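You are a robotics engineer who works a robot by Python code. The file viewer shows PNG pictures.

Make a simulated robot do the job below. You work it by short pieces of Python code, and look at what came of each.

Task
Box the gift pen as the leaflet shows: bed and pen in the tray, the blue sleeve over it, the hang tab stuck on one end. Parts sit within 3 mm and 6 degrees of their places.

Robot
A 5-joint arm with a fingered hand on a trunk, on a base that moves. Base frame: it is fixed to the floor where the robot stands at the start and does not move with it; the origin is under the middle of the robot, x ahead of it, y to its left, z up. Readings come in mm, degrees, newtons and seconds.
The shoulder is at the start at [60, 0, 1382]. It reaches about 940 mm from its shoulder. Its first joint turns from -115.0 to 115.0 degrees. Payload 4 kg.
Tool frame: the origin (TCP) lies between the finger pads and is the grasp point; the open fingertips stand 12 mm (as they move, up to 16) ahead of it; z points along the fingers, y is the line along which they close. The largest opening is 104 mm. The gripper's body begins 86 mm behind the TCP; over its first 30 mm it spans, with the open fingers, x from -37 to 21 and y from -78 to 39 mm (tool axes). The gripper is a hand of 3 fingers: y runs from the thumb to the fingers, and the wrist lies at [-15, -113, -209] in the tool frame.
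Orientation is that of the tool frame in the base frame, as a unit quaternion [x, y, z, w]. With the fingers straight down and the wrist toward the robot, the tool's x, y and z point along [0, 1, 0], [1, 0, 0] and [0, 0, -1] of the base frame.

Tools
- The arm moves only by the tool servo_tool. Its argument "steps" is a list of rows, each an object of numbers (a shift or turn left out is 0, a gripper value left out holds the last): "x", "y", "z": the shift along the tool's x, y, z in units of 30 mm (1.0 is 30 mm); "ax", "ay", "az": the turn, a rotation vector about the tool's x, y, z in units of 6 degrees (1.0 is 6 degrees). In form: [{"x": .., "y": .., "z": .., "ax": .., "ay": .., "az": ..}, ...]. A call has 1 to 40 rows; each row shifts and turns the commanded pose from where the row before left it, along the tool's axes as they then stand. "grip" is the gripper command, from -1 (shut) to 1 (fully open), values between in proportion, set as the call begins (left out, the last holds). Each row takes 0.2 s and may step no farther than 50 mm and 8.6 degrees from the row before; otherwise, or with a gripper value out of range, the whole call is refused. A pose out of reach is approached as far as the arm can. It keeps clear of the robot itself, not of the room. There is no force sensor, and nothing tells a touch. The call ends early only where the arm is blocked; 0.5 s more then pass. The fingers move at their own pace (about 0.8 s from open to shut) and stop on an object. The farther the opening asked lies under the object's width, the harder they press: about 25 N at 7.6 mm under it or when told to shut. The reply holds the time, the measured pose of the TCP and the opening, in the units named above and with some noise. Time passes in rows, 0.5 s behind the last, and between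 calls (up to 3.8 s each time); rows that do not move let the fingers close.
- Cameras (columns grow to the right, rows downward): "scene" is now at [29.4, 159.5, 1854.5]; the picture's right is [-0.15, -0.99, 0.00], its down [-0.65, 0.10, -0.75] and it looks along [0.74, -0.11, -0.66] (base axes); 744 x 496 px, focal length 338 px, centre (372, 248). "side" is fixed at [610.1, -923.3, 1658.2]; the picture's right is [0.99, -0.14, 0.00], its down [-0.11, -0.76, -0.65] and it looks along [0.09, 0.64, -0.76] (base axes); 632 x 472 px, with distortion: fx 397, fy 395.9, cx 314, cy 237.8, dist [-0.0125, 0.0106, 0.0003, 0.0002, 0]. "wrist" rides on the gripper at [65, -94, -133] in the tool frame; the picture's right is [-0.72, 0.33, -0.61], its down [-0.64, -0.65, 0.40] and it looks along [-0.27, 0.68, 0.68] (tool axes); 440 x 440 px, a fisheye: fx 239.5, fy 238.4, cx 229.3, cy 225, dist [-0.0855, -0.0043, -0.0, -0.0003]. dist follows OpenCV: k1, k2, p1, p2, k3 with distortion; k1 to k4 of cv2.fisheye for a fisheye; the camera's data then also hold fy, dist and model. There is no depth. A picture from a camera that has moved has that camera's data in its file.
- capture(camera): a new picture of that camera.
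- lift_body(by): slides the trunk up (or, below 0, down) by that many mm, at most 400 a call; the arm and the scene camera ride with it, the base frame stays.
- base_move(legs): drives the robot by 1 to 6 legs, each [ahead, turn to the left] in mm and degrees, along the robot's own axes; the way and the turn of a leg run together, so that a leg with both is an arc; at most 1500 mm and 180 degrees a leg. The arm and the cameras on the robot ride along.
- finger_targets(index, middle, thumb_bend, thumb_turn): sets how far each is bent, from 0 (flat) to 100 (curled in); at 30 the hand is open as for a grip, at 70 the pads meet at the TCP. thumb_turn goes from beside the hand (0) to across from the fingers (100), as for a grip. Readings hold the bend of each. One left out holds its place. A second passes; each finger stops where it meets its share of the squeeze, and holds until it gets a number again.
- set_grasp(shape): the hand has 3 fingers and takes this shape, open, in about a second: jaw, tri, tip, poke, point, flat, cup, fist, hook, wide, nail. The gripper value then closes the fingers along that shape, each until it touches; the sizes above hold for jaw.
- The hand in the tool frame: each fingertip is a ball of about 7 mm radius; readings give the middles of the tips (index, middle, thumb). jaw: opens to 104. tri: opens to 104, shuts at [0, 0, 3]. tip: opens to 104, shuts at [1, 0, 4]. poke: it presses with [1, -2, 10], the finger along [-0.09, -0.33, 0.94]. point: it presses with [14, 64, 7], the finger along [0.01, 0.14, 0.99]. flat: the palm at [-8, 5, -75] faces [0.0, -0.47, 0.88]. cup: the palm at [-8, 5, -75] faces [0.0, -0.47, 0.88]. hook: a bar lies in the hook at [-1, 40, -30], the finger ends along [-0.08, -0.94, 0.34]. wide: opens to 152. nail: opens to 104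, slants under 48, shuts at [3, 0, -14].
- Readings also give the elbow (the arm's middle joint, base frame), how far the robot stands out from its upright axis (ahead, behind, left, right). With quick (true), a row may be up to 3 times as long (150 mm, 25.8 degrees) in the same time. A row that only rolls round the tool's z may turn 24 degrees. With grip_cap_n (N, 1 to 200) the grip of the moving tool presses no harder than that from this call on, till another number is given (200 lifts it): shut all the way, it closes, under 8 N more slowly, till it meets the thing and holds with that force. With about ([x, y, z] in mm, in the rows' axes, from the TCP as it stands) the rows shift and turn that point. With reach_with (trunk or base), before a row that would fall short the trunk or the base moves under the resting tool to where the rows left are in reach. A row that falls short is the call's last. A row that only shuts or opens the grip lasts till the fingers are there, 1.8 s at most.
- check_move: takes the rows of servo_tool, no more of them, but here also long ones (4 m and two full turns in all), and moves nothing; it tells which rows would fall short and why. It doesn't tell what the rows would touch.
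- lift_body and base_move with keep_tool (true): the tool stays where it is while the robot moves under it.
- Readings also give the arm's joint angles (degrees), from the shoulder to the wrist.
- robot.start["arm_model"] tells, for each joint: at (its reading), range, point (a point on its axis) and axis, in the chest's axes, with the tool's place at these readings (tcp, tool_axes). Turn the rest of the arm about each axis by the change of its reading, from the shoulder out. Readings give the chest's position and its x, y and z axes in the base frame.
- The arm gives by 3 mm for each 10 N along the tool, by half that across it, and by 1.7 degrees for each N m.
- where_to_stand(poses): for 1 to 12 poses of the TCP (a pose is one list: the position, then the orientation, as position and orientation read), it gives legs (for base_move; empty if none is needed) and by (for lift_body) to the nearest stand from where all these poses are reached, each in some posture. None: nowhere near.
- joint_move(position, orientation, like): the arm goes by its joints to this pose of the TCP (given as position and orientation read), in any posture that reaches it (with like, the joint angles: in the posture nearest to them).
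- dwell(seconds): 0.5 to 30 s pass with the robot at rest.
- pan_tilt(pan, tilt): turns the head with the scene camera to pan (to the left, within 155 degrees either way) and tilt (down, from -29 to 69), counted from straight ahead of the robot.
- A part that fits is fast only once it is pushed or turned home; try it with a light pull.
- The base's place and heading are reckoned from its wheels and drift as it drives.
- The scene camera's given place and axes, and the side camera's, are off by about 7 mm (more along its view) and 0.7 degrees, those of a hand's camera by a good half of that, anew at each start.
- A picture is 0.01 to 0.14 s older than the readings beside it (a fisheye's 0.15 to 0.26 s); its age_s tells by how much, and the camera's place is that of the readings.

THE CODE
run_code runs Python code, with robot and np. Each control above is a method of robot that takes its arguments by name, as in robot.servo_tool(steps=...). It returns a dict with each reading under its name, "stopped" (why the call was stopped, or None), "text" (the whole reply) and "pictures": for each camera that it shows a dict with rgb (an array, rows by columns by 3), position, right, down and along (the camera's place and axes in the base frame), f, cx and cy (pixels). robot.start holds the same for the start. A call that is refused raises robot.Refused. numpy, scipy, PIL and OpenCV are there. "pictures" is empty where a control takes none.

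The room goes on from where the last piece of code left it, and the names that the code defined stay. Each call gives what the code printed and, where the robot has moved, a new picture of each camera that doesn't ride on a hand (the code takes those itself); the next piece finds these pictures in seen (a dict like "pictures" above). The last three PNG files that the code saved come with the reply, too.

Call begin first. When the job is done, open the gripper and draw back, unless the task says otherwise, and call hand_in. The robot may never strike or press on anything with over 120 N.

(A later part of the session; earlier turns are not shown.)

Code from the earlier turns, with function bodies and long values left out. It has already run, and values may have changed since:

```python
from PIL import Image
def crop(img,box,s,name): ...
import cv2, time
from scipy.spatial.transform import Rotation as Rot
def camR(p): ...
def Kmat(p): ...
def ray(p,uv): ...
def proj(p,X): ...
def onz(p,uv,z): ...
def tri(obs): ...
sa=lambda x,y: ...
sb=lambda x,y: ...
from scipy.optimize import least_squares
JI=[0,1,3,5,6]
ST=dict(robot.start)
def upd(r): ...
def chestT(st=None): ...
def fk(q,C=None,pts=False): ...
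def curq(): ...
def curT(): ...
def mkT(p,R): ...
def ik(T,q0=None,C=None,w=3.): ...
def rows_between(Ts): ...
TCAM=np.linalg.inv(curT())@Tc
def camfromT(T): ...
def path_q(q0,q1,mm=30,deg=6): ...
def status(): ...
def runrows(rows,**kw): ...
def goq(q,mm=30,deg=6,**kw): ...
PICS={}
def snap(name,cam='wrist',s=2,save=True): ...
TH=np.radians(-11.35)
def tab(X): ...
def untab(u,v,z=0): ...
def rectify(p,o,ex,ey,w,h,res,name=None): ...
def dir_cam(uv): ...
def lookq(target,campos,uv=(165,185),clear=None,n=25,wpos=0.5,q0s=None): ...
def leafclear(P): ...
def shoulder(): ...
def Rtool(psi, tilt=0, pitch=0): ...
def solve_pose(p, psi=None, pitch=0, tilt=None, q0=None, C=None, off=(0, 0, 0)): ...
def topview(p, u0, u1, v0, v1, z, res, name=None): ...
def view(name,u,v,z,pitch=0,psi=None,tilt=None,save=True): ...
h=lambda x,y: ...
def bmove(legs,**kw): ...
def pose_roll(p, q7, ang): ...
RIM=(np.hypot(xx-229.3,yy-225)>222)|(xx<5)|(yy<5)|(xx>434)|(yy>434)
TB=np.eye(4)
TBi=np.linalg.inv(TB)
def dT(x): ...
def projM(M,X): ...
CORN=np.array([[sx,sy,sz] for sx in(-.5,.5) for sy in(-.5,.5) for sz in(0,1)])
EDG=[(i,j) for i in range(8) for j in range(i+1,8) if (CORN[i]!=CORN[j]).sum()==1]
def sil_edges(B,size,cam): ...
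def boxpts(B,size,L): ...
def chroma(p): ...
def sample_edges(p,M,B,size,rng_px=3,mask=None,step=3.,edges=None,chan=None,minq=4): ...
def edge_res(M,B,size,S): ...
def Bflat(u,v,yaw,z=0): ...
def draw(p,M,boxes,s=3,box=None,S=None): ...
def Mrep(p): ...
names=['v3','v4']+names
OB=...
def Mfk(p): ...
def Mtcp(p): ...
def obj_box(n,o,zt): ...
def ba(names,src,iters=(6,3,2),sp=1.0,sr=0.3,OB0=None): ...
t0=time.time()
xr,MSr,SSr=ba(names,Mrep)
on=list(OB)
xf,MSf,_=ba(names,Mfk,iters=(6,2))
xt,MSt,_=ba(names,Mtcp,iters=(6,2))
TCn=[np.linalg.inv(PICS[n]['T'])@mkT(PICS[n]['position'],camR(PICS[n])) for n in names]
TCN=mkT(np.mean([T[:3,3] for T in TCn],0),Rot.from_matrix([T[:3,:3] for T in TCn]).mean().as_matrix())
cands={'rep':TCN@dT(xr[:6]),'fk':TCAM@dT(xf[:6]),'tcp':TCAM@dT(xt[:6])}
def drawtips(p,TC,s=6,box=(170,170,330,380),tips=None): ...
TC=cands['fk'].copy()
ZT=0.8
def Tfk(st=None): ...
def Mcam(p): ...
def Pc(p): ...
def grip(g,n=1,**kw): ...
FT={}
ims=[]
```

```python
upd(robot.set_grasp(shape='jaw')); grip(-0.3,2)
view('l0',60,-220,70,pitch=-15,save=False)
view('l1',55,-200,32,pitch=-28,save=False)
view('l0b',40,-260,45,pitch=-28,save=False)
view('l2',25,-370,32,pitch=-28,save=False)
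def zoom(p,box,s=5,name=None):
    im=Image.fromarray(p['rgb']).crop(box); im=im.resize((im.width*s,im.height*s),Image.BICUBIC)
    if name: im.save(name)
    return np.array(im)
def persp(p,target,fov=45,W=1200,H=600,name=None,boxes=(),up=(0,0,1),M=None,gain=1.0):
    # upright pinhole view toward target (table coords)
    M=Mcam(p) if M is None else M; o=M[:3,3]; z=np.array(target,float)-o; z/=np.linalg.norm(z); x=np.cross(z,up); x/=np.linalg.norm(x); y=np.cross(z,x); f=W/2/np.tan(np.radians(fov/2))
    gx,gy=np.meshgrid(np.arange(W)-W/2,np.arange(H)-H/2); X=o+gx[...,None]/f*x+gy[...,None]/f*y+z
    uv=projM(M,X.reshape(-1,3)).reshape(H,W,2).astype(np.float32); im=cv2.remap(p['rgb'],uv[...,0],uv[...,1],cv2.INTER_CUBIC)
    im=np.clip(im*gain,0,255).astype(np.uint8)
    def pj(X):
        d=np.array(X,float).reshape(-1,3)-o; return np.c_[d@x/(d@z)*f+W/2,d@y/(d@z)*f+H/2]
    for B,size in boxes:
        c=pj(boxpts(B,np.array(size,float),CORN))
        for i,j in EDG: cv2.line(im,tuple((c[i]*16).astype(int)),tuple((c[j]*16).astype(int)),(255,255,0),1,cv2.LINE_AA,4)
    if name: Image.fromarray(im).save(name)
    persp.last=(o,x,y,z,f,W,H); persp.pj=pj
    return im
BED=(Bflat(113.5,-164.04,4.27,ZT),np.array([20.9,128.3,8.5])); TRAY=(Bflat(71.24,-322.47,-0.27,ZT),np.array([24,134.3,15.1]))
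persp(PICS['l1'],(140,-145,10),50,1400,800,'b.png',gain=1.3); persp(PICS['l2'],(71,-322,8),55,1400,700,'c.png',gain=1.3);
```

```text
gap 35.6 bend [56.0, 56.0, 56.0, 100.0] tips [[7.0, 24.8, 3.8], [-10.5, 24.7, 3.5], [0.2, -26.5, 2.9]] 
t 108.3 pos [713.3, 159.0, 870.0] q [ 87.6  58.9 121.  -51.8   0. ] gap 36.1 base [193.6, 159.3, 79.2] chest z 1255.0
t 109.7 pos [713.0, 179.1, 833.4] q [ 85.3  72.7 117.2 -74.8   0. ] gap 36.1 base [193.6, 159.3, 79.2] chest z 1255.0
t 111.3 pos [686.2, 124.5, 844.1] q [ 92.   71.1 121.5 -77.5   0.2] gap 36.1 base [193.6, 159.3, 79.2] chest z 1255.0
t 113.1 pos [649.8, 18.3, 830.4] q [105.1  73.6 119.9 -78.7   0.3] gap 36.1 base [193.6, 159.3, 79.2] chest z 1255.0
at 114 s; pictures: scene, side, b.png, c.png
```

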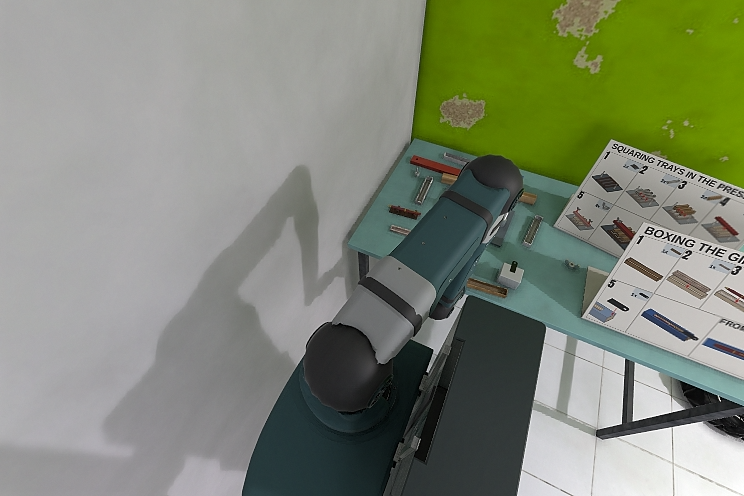

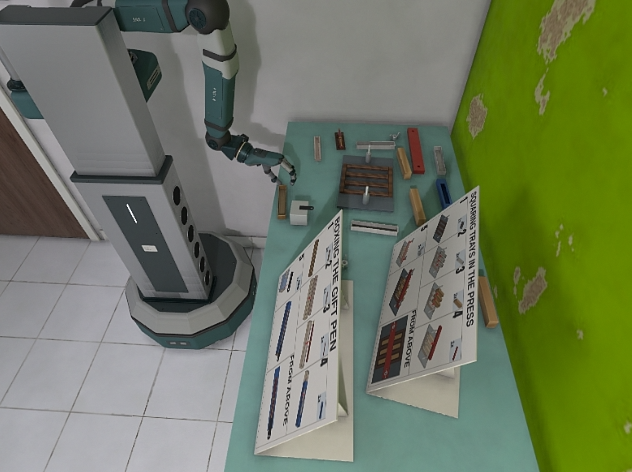

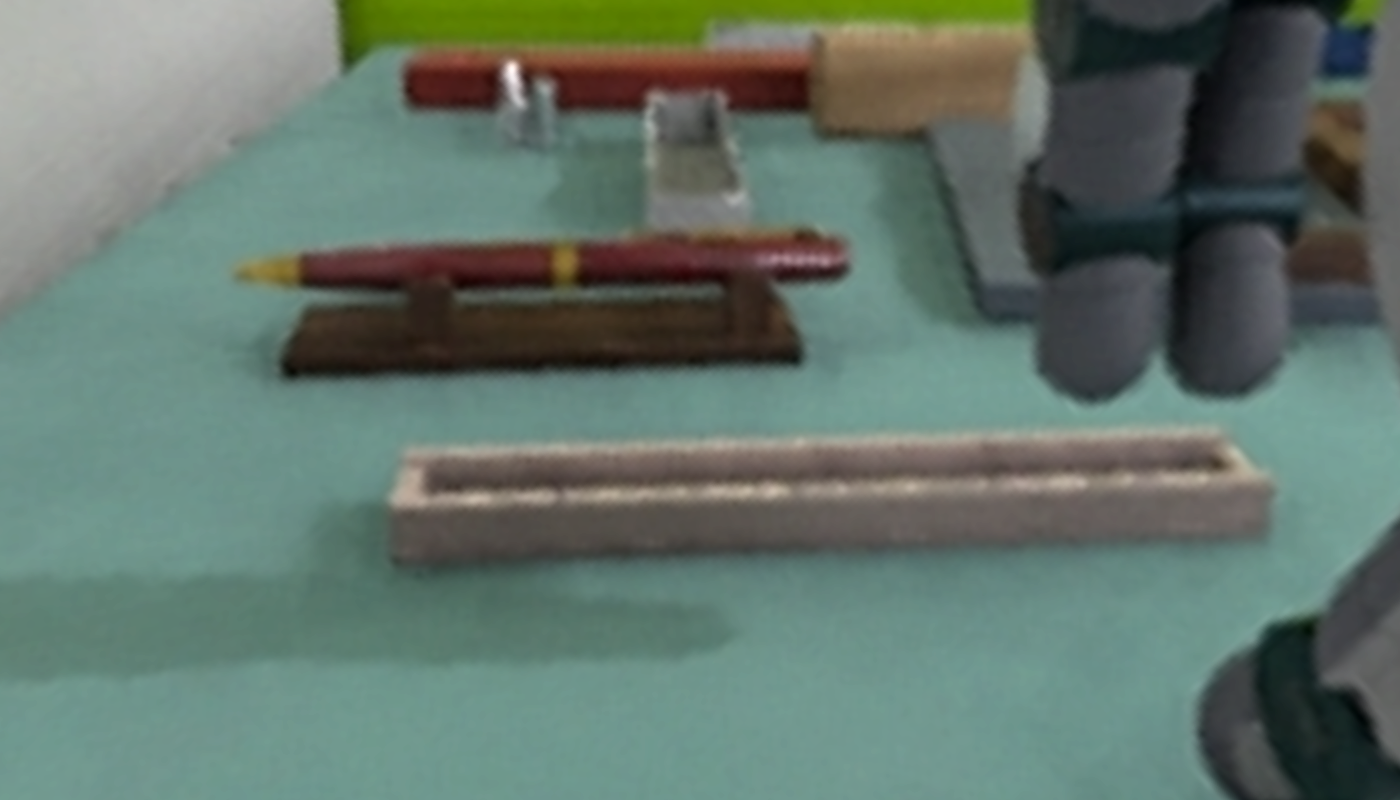

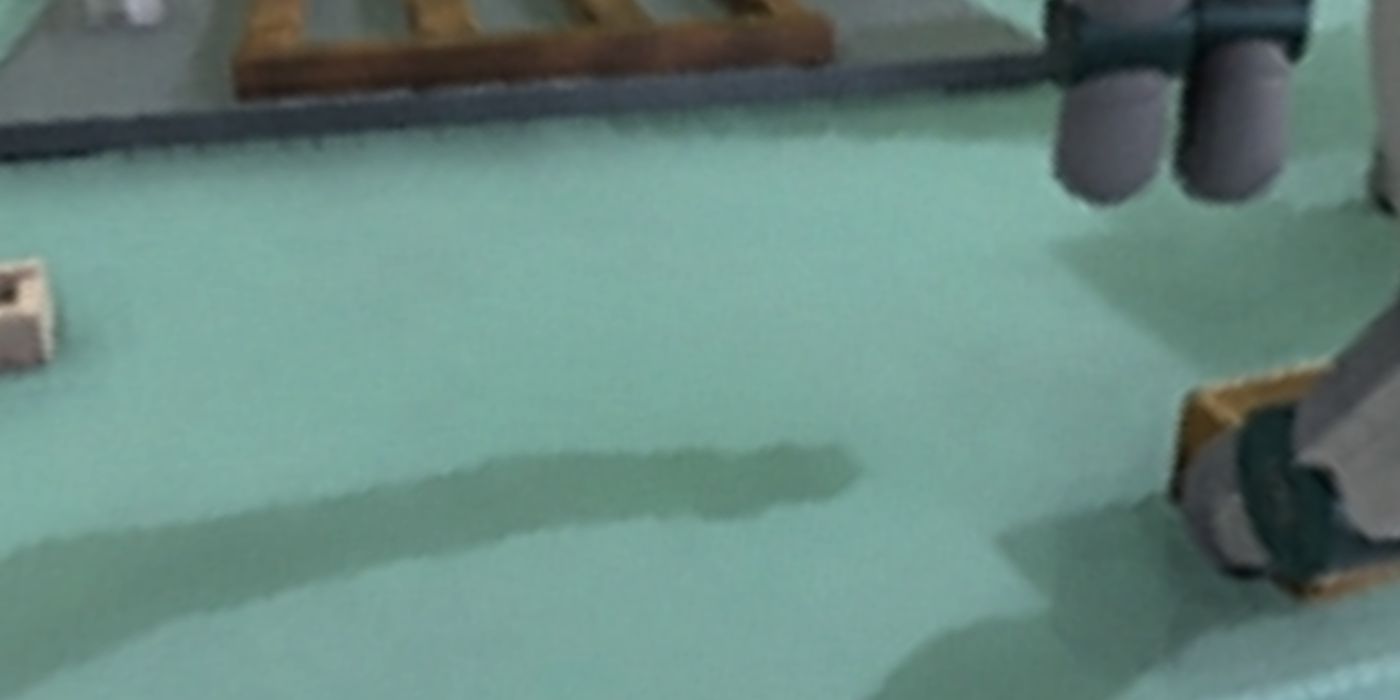

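```python
p=snap('m1',s=3)
T=TBi@Tfk(); print((T@np.c_[np.array(ST['fingertips']),np.ones(3)].T).T[:,:3])
crop(seen['side']['rgb'],(250,140,330,240),10,'b.png'); crop(seen['scene']['rgb'],(440,250,540,320),10,'c.png')
```

```text
[[  51.05 -370.     40.01]
 [  46.35 -386.86   40.17]
 [   5.24 -364.85   16.47]]
at 114 s; pictures: m1.png, b.png, c.png
```

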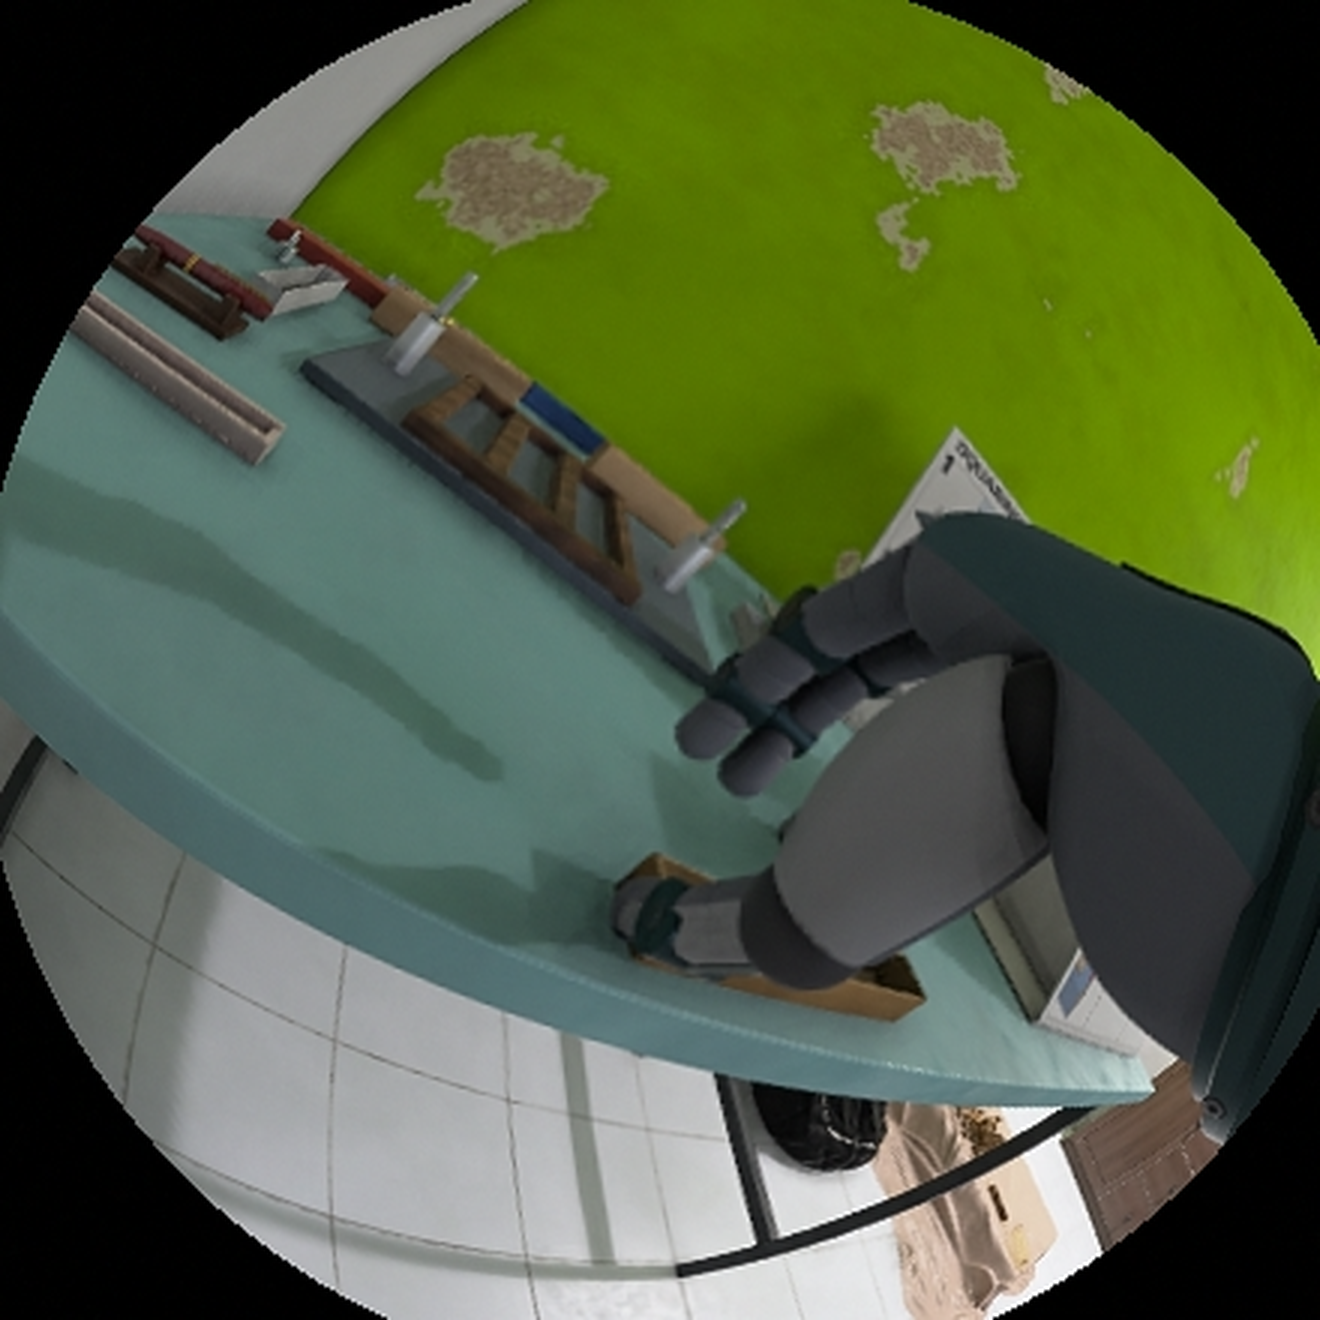

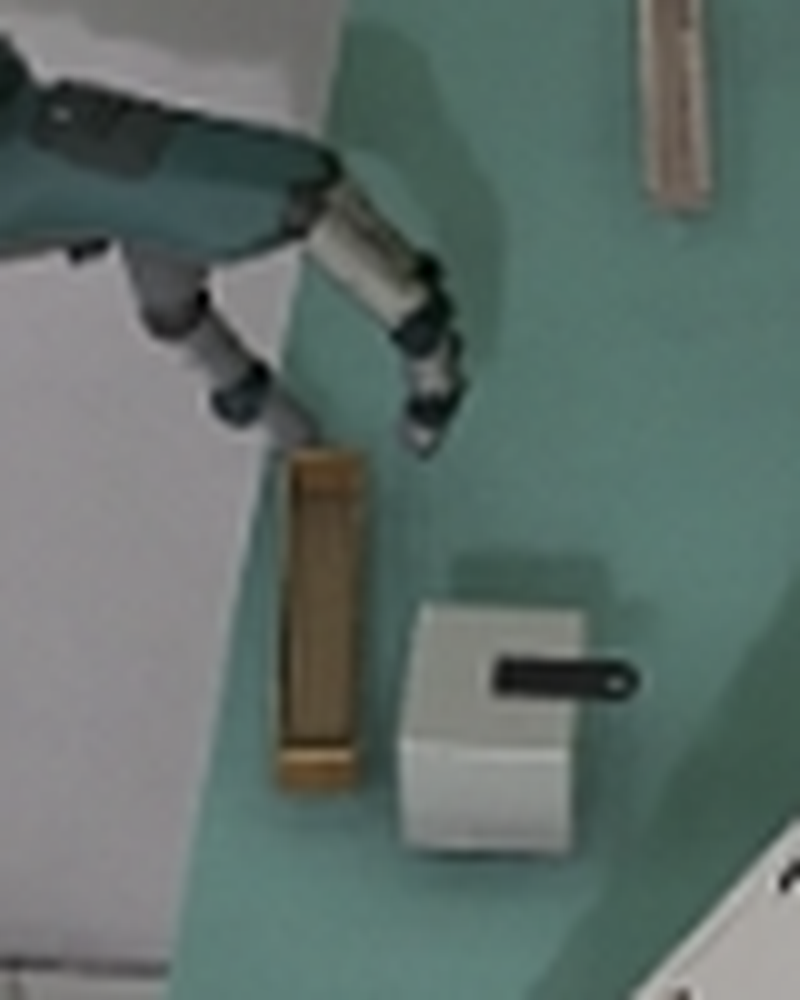

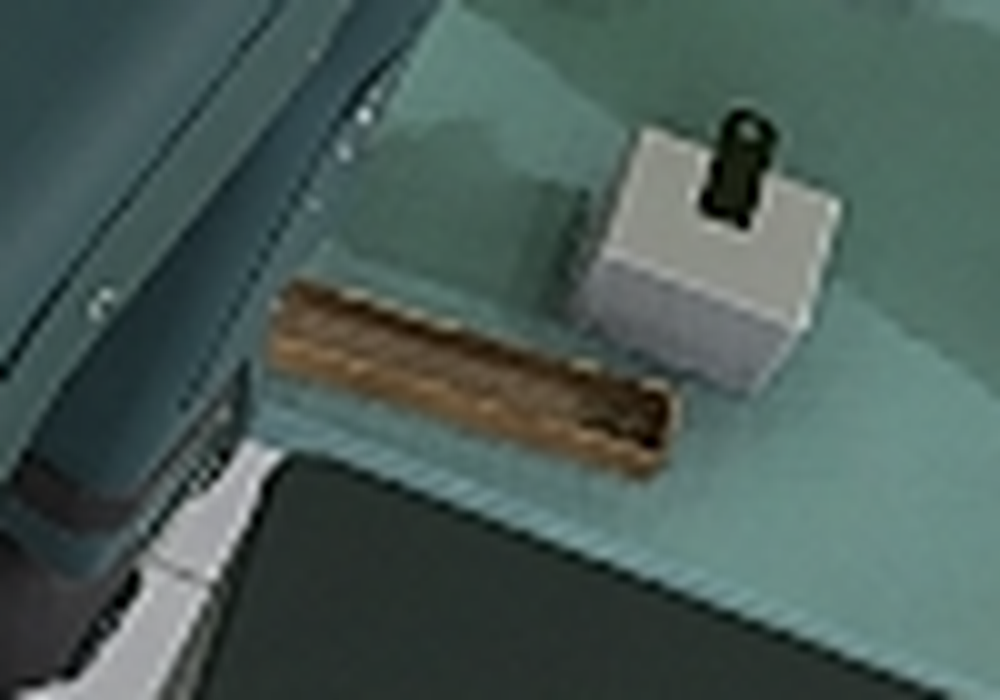

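```python
OBST={'table':(Bflat(290,-614,-0.4,ZT-25),[600,1230,25]),'bed':BED,'tray':(Bflat(18,-440,3,ZT),[26,136,16]),
'block':(Bflat(75,-498,-1,ZT),[52,62,54]),'tab':(Bflat(97,-497,-1,ZT+50),[44,17,5]),'plate':(Bflat(282,-333,-4,ZT),[175,252,22]),'post1':(Bflat(282,-232,0,ZT),[20,20,75]),'post2':(Bflat(268,-436,0,ZT),[20,20,75]),
'pen':(Bflat(187,-114,4.5,ZT),[32,116,27]),'gray1':(Bflat(312,-140,2,ZT),[30,140,20]),'gray2':(Bflat(290,-545,0,ZT),[140,30,20]),'wood1':(Bflat(395,-245,5,ZT),[24,135,30]),'wood2':(Bflat(420,-450,4,ZT),[24,135,30]),'red':(Bflat(450,-160,0,ZT),[38,240,22]),
'wall':(Bflat(0,75,0,-800),[3000,100,2500]),'backwall':(Bflat(650,-600,0,-800),[100,3000,2500]),'leaf1':(Bflat(140,-935,0,ZT),[200,430,280]),'leaf2':(Bflat(420,-850,0,ZT),[200,440,280])}
OBST['gray1']=(Bflat(312,-140,2,ZT),[140,30,20])
def hand_spheres(tips=None):
    t=np.array(ST['fingertips'] if tips is None else tips,float); S=[]
    for i in range(2):
        S+= [np.r_[t[i],7.3]]
        if t[i][2]>-30: S+=[np.r_[t[i]+[0,6,-16],9],np.r_[t[i]*[1,.5,0]+[0,36,-38],11]]
    S+=[np.r_[t[2],8.2],np.r_[t[2]+[0,-8,-22],11],np.r_[t[2]*[1,.4,0]+[0,-35,-45],14]]
    S+=[[0,20,-75,28],[-8,-25,-90,38],[-12,-70,-150,45],[-15,-113,-209,50],[67,-94,-133,26]]
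    return np.array(S,float)
def clearance(Ts,tips=None,extra=None):
    S=hand_spheres(tips)
    if extra is not None: S=np.r_[S,extra]
    P=np.concatenate([S[:,:3]@(TBi@T)[:3,:3].T+(TBi@T)[:3,3] for T in Ts]); R=np.tile(S[:,3],len(Ts)); out={}
    for n,(B,sz) in OBST.items():
        sz=np.array(sz,float); L=(P-B[:3,3])@B[:3,:3]-[0,0,sz[2]/2]; d=np.abs(L)-sz/2
        out[n]=float((np.linalg.norm(np.maximum(d,0),axis=1)+np.minimum(d.max(1),0)-R).min())
    return out
def guard(Ts,allow=(),margin=4,extra=None):
    D=[]
    for A,B in zip(Ts[:-1],Ts[1:]):
        for s in np.linspace(0,1,5)[1:]: 
            T=B.copy(); T[:3,3]=A[:3,3]*(1-s)+B[:3,3]*s; D.append(T)
    c=clearance(D,extra=extra); bad={k:round(v,1) for k,v in c.items() if v<margin and k not in allow}
    if bad: raise RuntimeError('too close: %s'%bad)
def goq(q,mm=30,deg=6,allow=(),**kw):
    Ts=path_q(curq(),np.array(q,float),mm,deg); guard(Ts,allow); r=runrows(rows_between(Ts),**kw); status(); return r
def tooltab(): return TBi@Tfk()
def angles(R):
    # R in table axes -> psi, pitch, tilt
    y=R[:,1]; psi=np.degrees(np.arctan2(y[1],y[0])); pitch=np.degrees(np.arcsin(-y[2])); E=Rtool(psi,0,pitch).T@R
    return np.array([psi,pitch,np.degrees(np.arctan2(E[0,2],E[2,2]))])
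def status():
    T=tooltab(); print('t',ST['t'],'tcp',T[:3,3],'psi,pitch,tilt',angles(T[:3,:3]),'q',curq(),'gap',ST['finger_gap'],'sh',tab(shoulder()))
THd=np.degrees(TH)
def plan_lin(p,psi=None,pitch=None,tilt=None,mm=15,deg=4,off=(0,0,0)):
    T=tooltab(); a=angles(T[:3,:3]); p0=T[:3,3]+T[:3,:3]@np.array(off,float); p=np.array(p,float)
    pitch=a[1] if pitch is None else pitch
    if psi is None and tilt is None: tilt=a[2]
    da=max(abs(pitch-a[1]),abs(psi-a[0])*1.3 if psi is not None else abs(tilt-a[2])*1.7)
    n=int(max(1,np.ceil(np.linalg.norm(p-p0)/mm),np.ceil(da/deg))); q=curq(); Ts=[fk(q)]
    for i in range(1,n+1):
        s=i/n; X=untab(*(p0+(p-p0)*s)); pc=a[1]+(pitch-a[1])*s
        if psi is not None: q,_,e=solve_pose(X,psi=a[0]+(psi-a[0])*s+THd,pitch=pc,q0=q,off=off)
        else: q,_,e=solve_pose(X,tilt=a[2]+(tilt-a[2])*s,pitch=pc,q0=q,off=off)
        assert e<0.3,('out of reach',i,n,q,e)
        Ts.append(fk(q))
    return Ts,q
def lin(p,psi=None,pitch=None,tilt=None,mm=15,deg=4,off=(0,0,0),allow=(),quiet=False,extra=None,**kw):
    Ts,q=plan_lin(p,psi,pitch,tilt,mm,deg,off); guard(Ts,allow,extra=extra); r=runrows(rows_between(Ts),**kw)
    if not quiet: status()
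    return r
status()
p0=tooltab()[:3,3]
lin(p0+[0,14,3],mm=4,allow=('tray',))
lin(p0+[0,14,70],mm=12,allow=('tray',))
lin([30,-400,100],pitch=10,tilt=0)
upd(robot.dwell(seconds=0.5)); p=snap('m2',s=3)
```

```text
t 113.6 tcp [  26.41 -370.7    31.58] psi,pitch,tilt [-14.9 -28.3   0.2] q [105.2  73.5 119.9 -78.7   0.2] gap 36.1 sh [-450.71 -261.08  455.  ]
t 114.6 tcp [  25.86 -357.25   35.1 ] psi,pitch,tilt [-13.49 -28.19   0.31] q [103.7  72.9 120.9 -79.    0.3] gap 36.1 sh [-450.73 -260.99  455.  ]
t 116.3 tcp [  27.02 -356.91  103.03] psi,pitch,tilt [-13.12 -28.59   0.  ] q [103.6  60.8 129.6 -76.    0. ] gap 36.1 sh [-450.71 -261.08  455.  ]
t 118.8 tcp [  28.56 -399.45   98.37] psi,pitch,tilt [-17.66  10.3   -0.09] q [108.3  48.8 113.3  -8.8  -0.2] gap 36.1 sh [-450.81 -261.1   455.  ]
at 119 s; pictures: scene, side, m2.png
```

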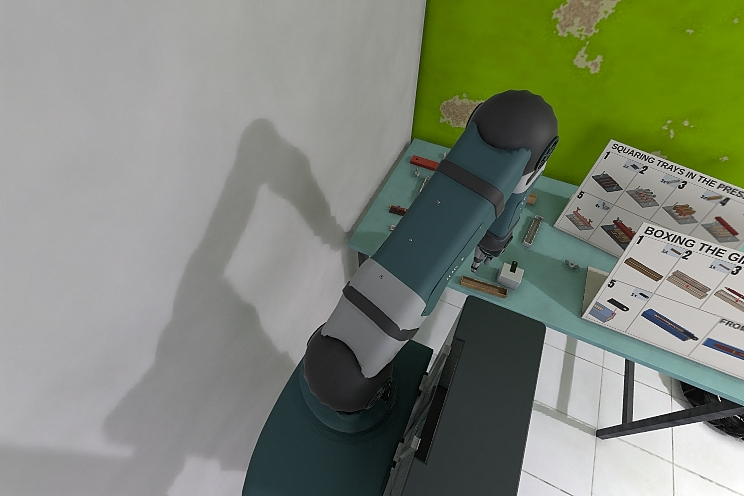

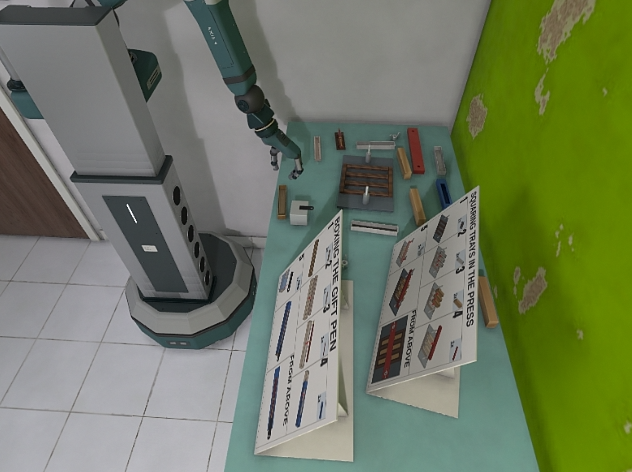

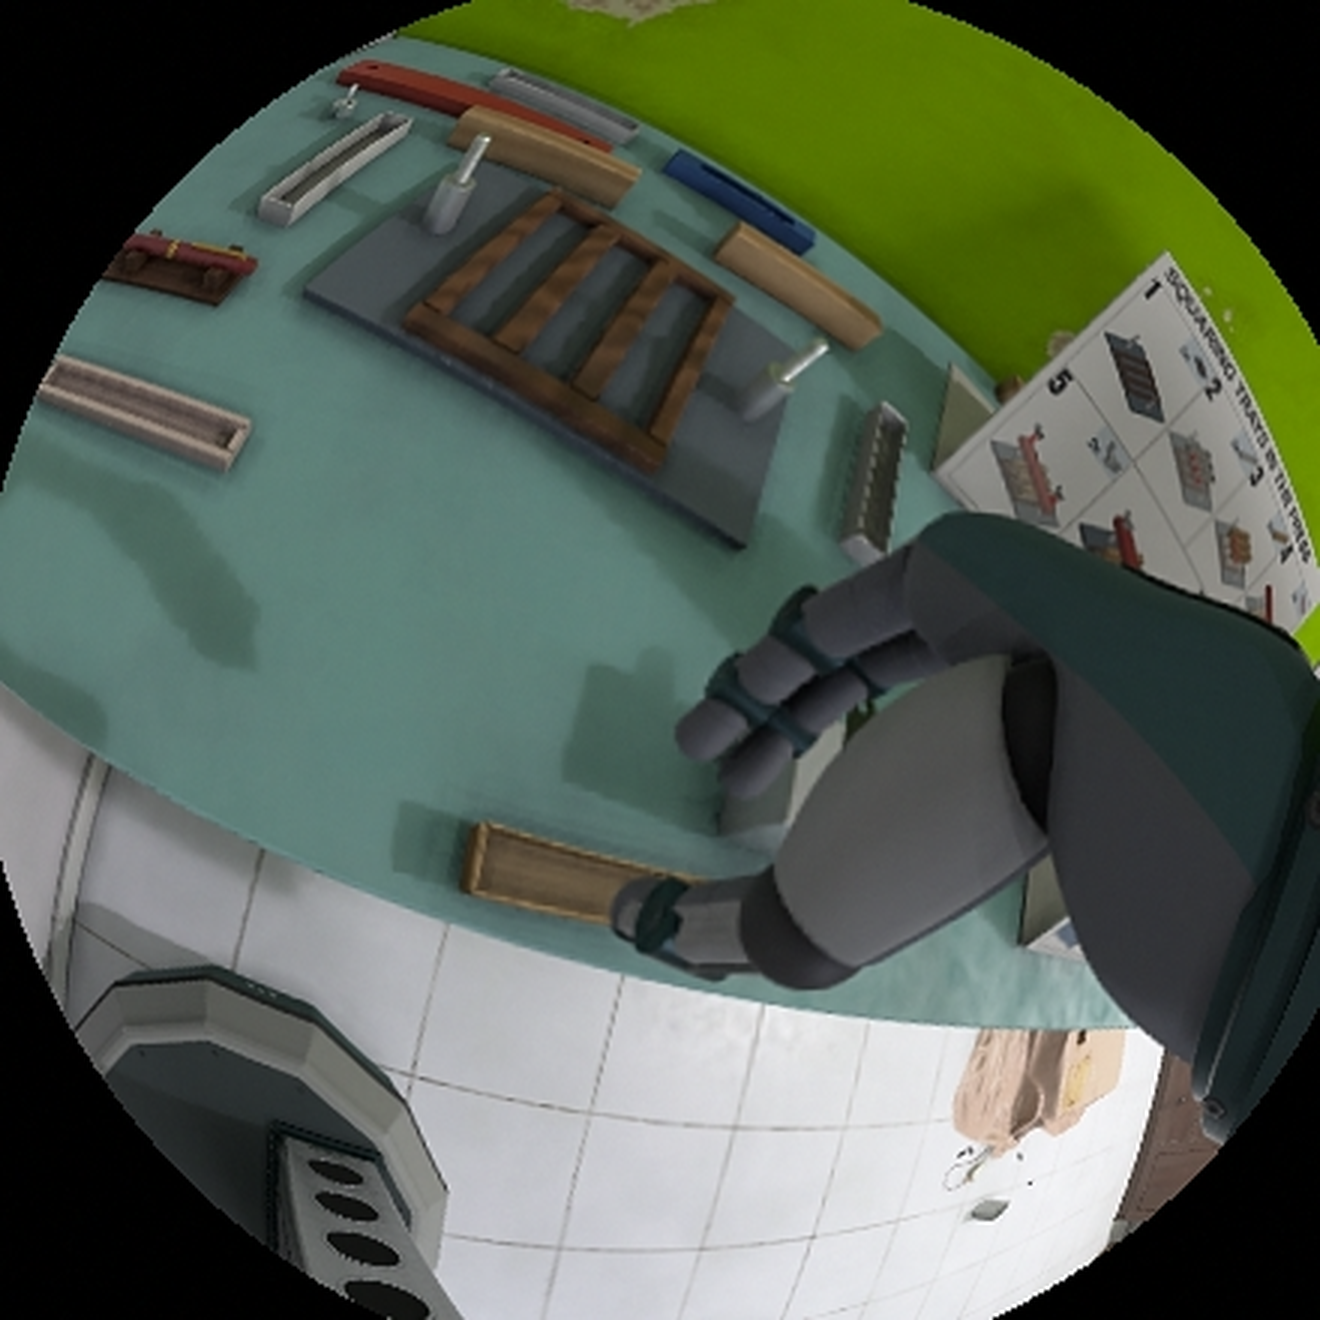

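```python
def handmask(p):
    m=np.zeros((440,440),np.uint8)
    cv2.fillPoly(m,[(np.array([(540,385),(610,350),(640,335),(760,370),(880,420),(880,780),(800,770),(790,715),(720,670),(695,585),(600,650),(540,670),(490,640),(485,600),(505,560),(530,500),(545,470)])/2).astype(np.int32)],1)
    t=np.array(p['st']['fingertips']); 
    for i,(r,root) in enumerate([(8,[5,45,-55]),(8,[-12,45,-55]),(9,[0,-45,-50])]):
        if t[i][2]<-30: continue
        mid=t[i]+([0,6,-16] if i<2 else [0,-8,-22])
        for a,b in [(t[i],mid),(mid,np.array(root,float))]:
            for s in np.linspace(0,1,6):
                c=a+(b-a)*s; uv=projM(TC,c[None])[0]; rr=(r+(0 if (a is not mid and s==0) else 2))*240/np.linalg.norm(c-TC[:3,3])
                cv2.circle(m,(int(uv[0]),int(uv[1])),int(rr+1),1,-1)
    return (cv2.dilate(m,np.ones((3,3),np.uint8))>0)|RIM
def fitbox(ps,B0,size,free='uvy',iters=(8,4,2,2),show=None,minq=4,verbose=True,masks=None,keep=None):
    # free: u v z (shift, table axes), y (yaw), p (pitch about box x), r (roll about box y), W L H
    size=np.array(size,float); x=np.zeros(len(free)); Ms=[Mcam(p) for p in ps]; mk=masks or [handmask(p) for p in ps]
    def mod(x):
        d=dict(zip(free,x)); g=lambda k:d.get(k,0.); B=B0.copy(); B[:3,3]+=[g('u'),g('v'),g('z')]
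        B[:3,:3]=Rot.from_euler('z',g('y'),degrees=True).as_matrix()@B0[:3,:3]@Rot.from_euler('xy',[g('p'),g('r')],degrees=True).as_matrix()
        return B,size+[g('W'),g('L'),g('H')]
    for rg in iters:
        B,sz=mod(x); SS=[sample_edges(p,M,B,sz,rg,mask=m,step=2,minq=minq) for p,M,m in zip(ps,Ms,mk)]
        if keep: SS=[S[keep(S)] for S in SS]
        def f(x):
            B,sz=mod(x); e=np.concatenate([edge_res(M,B,sz,S) for M,S in zip(Ms,SS) if len(S)])/(0.4 if rg<4 else 1.5)
            return np.r_[np.sign(e)*np.sqrt(np.log1p(e*e)),x/20]
        x=least_squares(f,x).x
    B,sz=mod(x); e=np.concatenate([edge_res(M,B,sz,S) for M,S in zip(Ms,SS) if len(S)])
    if verbose: print('fit',B[:3,3],'yaw,pitch,roll',Rot.from_matrix(B[:3,:3]).as_euler('ZXY',degrees=True),'size',sz,'n',len(e),'med|e|',np.median(np.abs(e)).round(2))
    if show:
        c=boxpts(B,sz,np.array([[0,0,.5]]))[0]
        ims=[persp(p,c,2*np.degrees(np.arctan(sz[1]*0.68/np.linalg.norm(M[:3,3]-c))),1300,380,boxes=[(B,sz)],up=(1,0,1),gain=1.3) for p,M in zip(ps,Ms)]
        Image.fromarray(np.concatenate(ims[:3],0)).save(show)
    return B,sz
def look(name,p,**kw):
    lin(p,mm=25,deg=6,**kw); upd(robot.dwell(seconds=0.5)); return snap(name,save=False)
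def drive(d,**kw):
    r=bmove([[d,0]],**kw); upd(robot.dwell(seconds=0.5)); return r
lin([20,-300,110],pitch=10,tilt=0,mm=25)
drive(-185)
a=look('t1',[20,-500,110],pitch=15,tilt=0); b=look('t2',[0,-470,85],pitch=0,tilt=0)
B,sz=fitbox([a,b],Bflat(18,-440,3,ZT),TRAY[1],show='a.png')
fitbox([a,b],B,TRAY[1],free='uvyzWLH',iters=(2,2));
```

```text
t 120.7 tcp [  20.33 -301.47  111.14] psi,pitch,tilt [-6.72 10.    0.01] q [ 97.2  45.  119.5 -11.5   0. ] gap 36.1 sh [-450.79 -261.2   455.01]
base tab [-450.78 -500.2 ] hd 90.75 shoulder [-450.36 -442.45  454.84] tcp [  21.46 -481.9   109.7 ]
t 123.7 tcp [  19.2  -499.3   111.26] psi,pitch,tilt [-8.79 15.2  -0.05] q [ 99.4  45.5 115.7  -3.   -0.1] gap 36.1 sh [-449.99 -441.26  455.29]
t 125.2 tcp [   1.48 -471.18   84.62] psi,pitch,tilt [-5.59 -0.2  -0.07] q [ 96.2  49.8 127.4 -34.4  -0.1] gap 36.1 sh [-449.95 -441.45  455.29]
fit [  19.6  -438.77    0.8 ] yaw,pitch,roll [4.66 0.   0.  ] size [ 24.  134.3  15.1] n 303 med|e| 0.45
fit [  18.49 -438.47    3.81] yaw,pitch,roll [4.72 0.   0.  ] size [ 23.6  133.11  15.17] n 296 med|e| 0.18
at 126 s; pictures: scene, side, a.png
```

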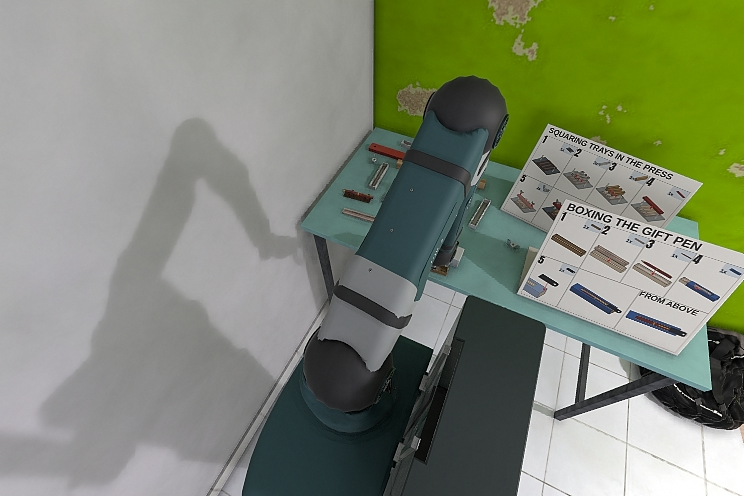

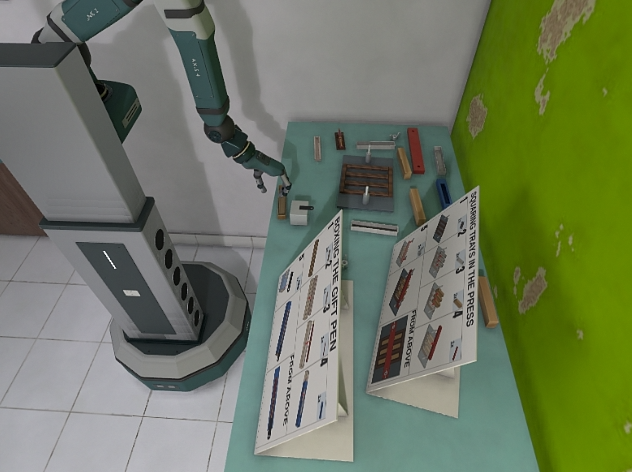

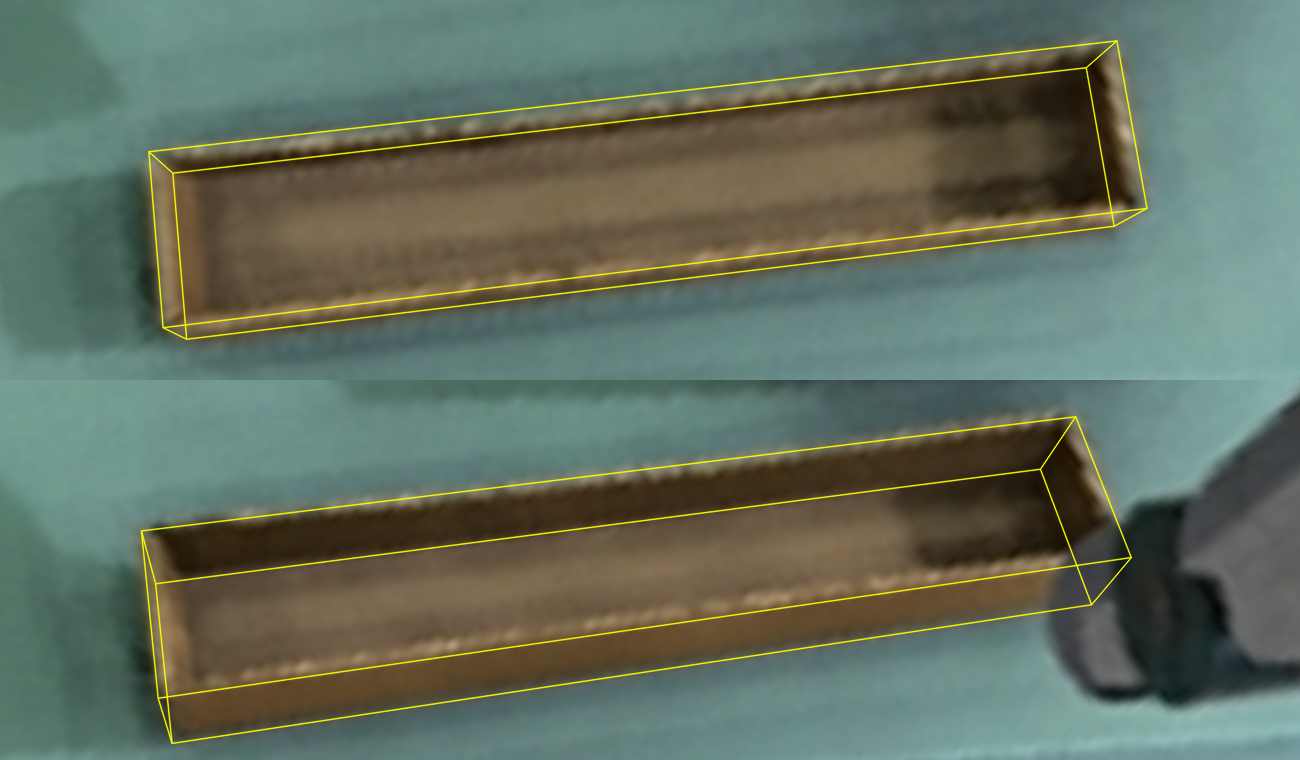

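```python
OBST['tray']=(B,TRAY[1])
gp=B[:3,3]+B[:3,1]*10
lin([gp[0],gp[1],60],psi=4.7,pitch=0,mm=20)
lin([gp[0],gp[1],38],psi=4.7,pitch=0,mm=10)
for k in range(4):
    lin([gp[0],gp[1],38],psi=4.7,pitch=0)
    T=TBi@curT(); print('   read',T[:3,3],angles(T[:3,:3]))
print(gp)
for dz in [-0.5,-0.5,-0.5,-0.5,0.5,0.5,0.5,0.5]:
    upd(robot.servo_tool(steps=[dict(z=-dz/30),{}])); T=TBi@curT(); print(dz,tooltab()[:3,3],T[:3,3],curq())
```

```text
t 126.9 tcp [  17.3  -428.78   58.9 ] psi,pitch,tilt [ 4.6   0.04 -3.37] q [ 90.4  54.7 122.3 -34.1  -5.6] gap 36.1 sh [-449.85 -441.43  455.3 ]
t 128.0 tcp [  19.09 -427.93   39.49] psi,pitch,tilt [ 4.62 -0.07 -3.32] q [ 90.3  58.2 120.1 -35.5  -5.5] gap 36.1 sh [-450.05 -441.47  455.3 ]
t 128.6 tcp [  18.96 -429.78   37.1 ] psi,pitch,tilt [ 4.58 -0.06 -3.44] q [ 90.5  58.6 119.9 -35.7  -5.7] gap 36.1 sh [-449.93 -441.55  455.3 ]
   read [  20.72 -429.93   36.6 ] [ 4.45  0.04 -3.33]
t 129.3 tcp [  19.25 -429.13   37.68] psi,pitch,tilt [ 4.92 -0.04 -3.62] q [ 90.4  58.5 119.9 -35.6  -6. ] gap 36.1 sh [-449.93 -441.55  455.3 ]
   read [  20.05 -428.64   36.4 ] [ 5.03 -0.03 -3.57]
t 129.7 tcp [  18.98 -428.17   38.23] psi,pitch,tilt [ 4.94 -0.05 -3.56] q [ 90.3  58.4 120.  -35.6  -5.9] gap 36.1 sh [-449.95 -441.45  455.3 ]
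   read [  19.7  -429.42   38.3 ] [ 5.03 -0.03 -3.57]
t 130.4 tcp [  18.95 -428.73   37.97] psi,pitch,tilt [ 4.52  0.13 -3.31] q [ 90.4  58.4 119.9 -35.3  -5.5] gap 36.1 sh [-449.95 -441.45  455.3 ]
   read [  20.01 -428.95   38.2 ] [ 4.62  0.05 -3.33]
[  18.79 -428.8     0.8 ]
-0.5 [  18.85 -428.81   36.81] [  19.66 -430.25   35.2 ] [ 90.4  58.6 119.8 -35.4  -5.5]
-0.5 [  18.84 -428.73   36.81] [  19.66 -430.25   35.3 ] [ 90.4  58.6 119.8 -35.4  -5.5]
-0.5 [  18.84 -428.73   36.81] [  19.66 -430.25   35.3 ] [ 90.4  58.6 119.8 -35.4  -5.5]
-0.5 [  19.73 -428.83   35.93] [  19.4  -429.99   34.6 ] [ 90.4  58.8 119.6 -35.5  -5.5]
0.5 [  19.71 -428.73   35.93] [  19.42 -430.09   34.7 ] [ 90.4  58.8 119.6 -35.5  -5.5]
0.5 [  18.53 -428.89   36.96] [  20.36 -430.21   36.1 ] [ 90.4  58.6 119.9 -35.6  -5.6]
0.5 [  18.62 -428.81   38.12] [  19.91 -428.46   36.5 ] [ 90.4  58.4 120.  -35.5  -5.6]
0.5 [  17.95 -428.8    37.26] [  20.01 -428.44   36.4 ] [ 90.4  58.5 120.  -35.5  -5.6]
at 134 s; pictures: scene, side
```

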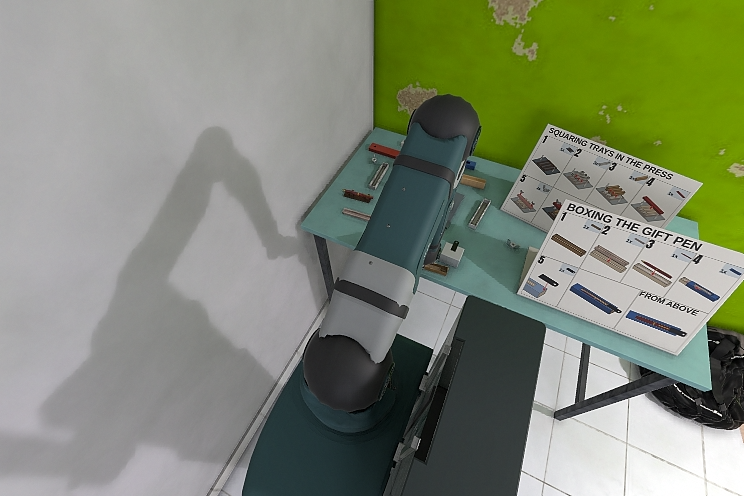

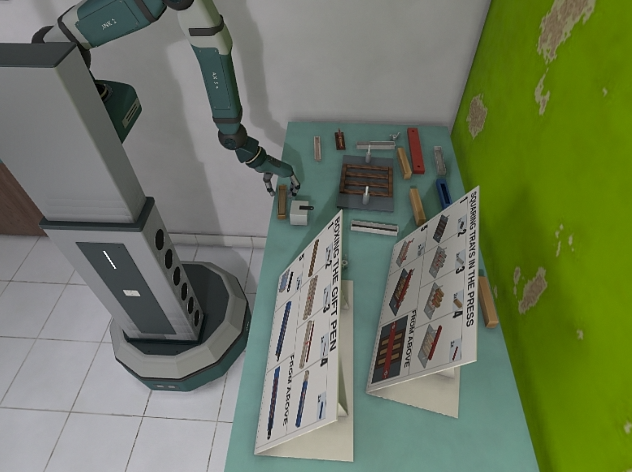

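```python
# dead-reckoned commanded pose, trimmed by the readings
BIAS=np.mean([ (Tfk(PICS[n]['st'])[:3,3]-PICS[n]['T'][:3,3]) for n in PICS if n[0] in 'clth'],0); print('bias',BIAS)
def Tmeas():
    A=Tfk(); Bm=curT(); T=A.copy(); T[:3,3]=0.5*A[:3,3]+0.5*(Bm[:3,3]+BIAS)
    T[:3,:3]=Rot.from_matrix([A[:3,:3],Bm[:3,:3]]).mean(weights=[.65,.35]).as_matrix(); return T
CM={'T':None,'n':0,'chest':None}
def sync(): CM.update(T=Tmeas(),n=1,chest=chestT())
def cmdT():
    if CM['T'] is None or np.abs(chestT()[:3,3]-CM['chest'][:3,3]).max()>2.0: sync()
    return CM['T']
def trim(T,free=True):
    CM['T']=T.copy()
    if not free: return
    Mm=Tmeas(); e=Mm[:3,3]-T[:3,3]; r=Rot.from_matrix(Mm[:3,:3]@T[:3,:3].T).as_rotvec(); CM['n']+=1; k=max(1/CM['n'],0.2)
    if np.linalg.norm(e)>4: k=1; CM['n']=1; print('resync',e)
    CM['T'][:3,3]+=k*e; CM['T'][:3,:3]=Rot.from_rotvec(k*r).as_matrix()@T[:3,:3]; CM['chest']=chestT()
def cmdtab(): return TBi@cmdT()
def plan_lin(p,psi=None,pitch=None,tilt=None,mm=15,deg=4,off=(0,0,0)):
    T=cmdtab(); a=angles(T[:3,:3]); p0=T[:3,3]+T[:3,:3]@np.array(off,float); p=np.array(p,float)
    pitch=a[1] if pitch is None else pitch
    if psi is None and tilt is None: psi=a[0]
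    da=max(abs(pitch-a[1]),abs(psi-a[0])*1.3 if psi is not None else abs(tilt-a[2])*1.7)
    n=int(max(1,np.ceil(np.linalg.norm(p-p0)/mm),np.ceil(da/deg))); q=curq(); Ts=[cmdT()]
    for i in range(1,n+1):
        s=i/n; X=untab(*(p0+(p-p0)*s)); pc=a[1]+(pitch-a[1])*s
        if psi is not None: q,_,e=solve_pose(X,psi=a[0]+(psi-a[0])*s+THd,pitch=pc,q0=q,off=off)
        else: q,_,e=solve_pose(X,tilt=a[2]+(tilt-a[2])*s,pitch=pc,q0=q,off=off)
        assert e<0.3,('out of reach',i,n,q,e)
        Ts.append(fk(q))
    return Ts,q
def status():
    T=TBi@Tmeas(); print('t',ST['t'],'tcp',T[:3,3],'ang',angles(T[:3,:3]),'| cmd',cmdtab()[:3,3],'q',curq(),'gap',ST['finger_gap'])
def lin(p,psi=None,pitch=None,tilt=None,mm=15,deg=4,off=(0,0,0),allow=(),quiet=False,extra=None,free=True,**kw):
    Ts,q=plan_lin(p,psi,pitch,tilt,mm,deg,off); guard(Ts,allow,extra=extra); r=runrows(rows_between(Ts)+[{}],**kw)
    if r['stopped']: sync()
    else: trim(Ts[-1],free)
    if not quiet: status()
    return r
def rel(d,**kw): return lin(cmdtab()[:3,3]+np.array(d,float),**kw)
def goq(q,mm=30,deg=6,allow=(),**kw):
    Ts=path_q(curq(),np.array(q,float),mm,deg); guard(Ts,allow); r=runrows(rows_between(Ts),**kw); sync(); status(); return r
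def drive(d,**kw):
    r=bmove([[d,0]],**kw); upd(robot.dwell(seconds=0.5)); sync(); return r
def snap(name,cam='wrist',s=2,save=False):
    p=dict(robot.capture(camera=cam)['pictures'][cam]); p['T']=curT(); p['st']=dict(ST); p['Tm']=Tmeas(); PICS[name]=p
    if save:
        im=Image.fromarray(p['rgb']); im.resize((im.width*s,im.height*s),Image.LANCZOS).save(name+'.png')
    return p
def Mcam(p): return TBi@(p['Tm'] if 'Tm' in p else Tfk(p['st']))@TC
def tipstab():
    T=TBi@Tmeas(); return np.array(ST['fingertips'])@T[:3,:3].T+T[:3,3]
sync()
grip(-0.25,2)
lin([gp[0],gp[1],30],psi=4.7,pitch=0,allow=('tray',))
p=snap('g0'); B2,_=fitbox([p],B,TRAY[1]); print((tipstab()-B2[:3,3])@B2[:3,:3])
gp=B2[:3,3]+B2[:3,1]*10
lin([gp[0]+0.5,gp[1],14.5],psi=4.7,pitch=0,mm=5,allow=('tray','table'))
p=snap('g1'); B2,_=fitbox([p],B,TRAY[1]); print((tipstab()-B2[:3,3])@B2[:3,:3])
zoom(p,(90,150,340,380),5,'a.png');
```

```text
bias [0.7  0.76 0.19]
gap 37.7 bend [55.0, 55.0, 55.0, 100.0] tips [[5.8, 26.1, 3.8], [-11.8, 26.8, 4.5], [-0.1, -27.0, 2.8]] 
t 135.6 tcp [  19.61 -429.37   31.67] ang [ 4.55  0.07 -3.39] | cmd [  19.2  -429.09   30.84] q [ 90.4  59.5 119.3 -35.9  -5.6] gap 37.7
fit [  19.49 -439.28    0.8 ] yaw,pitch,roll [4.1 0.  0. ] size [ 24.  134.3  15.1] n 86 med|e| 0.21
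[[ 26.88  15.64  26.71]
 [ 27.72  -1.96  27.05]
 [-26.17   9.4   28.12]]
t 136.8 tcp [  18.74 -429.77   14.28] ang [ 4.48  0.13 -3.38] | cmd [  19.1  -429.46   14.43] q [ 90.5  62.5 117.5 -37.   -5.6] gap 37.7
fit [  18.02 -439.65    0.8 ] yaw,pitch,roll [4.14 0.   0.  ] size [ 24.  134.3  15.1] n 69 med|e| 0.2
[[ 27.49  15.52   9.28]
 [ 28.29  -2.09   9.62]
 [-25.57   9.37  10.75]]
at 137 s; pictures: scene, side, a.png
```

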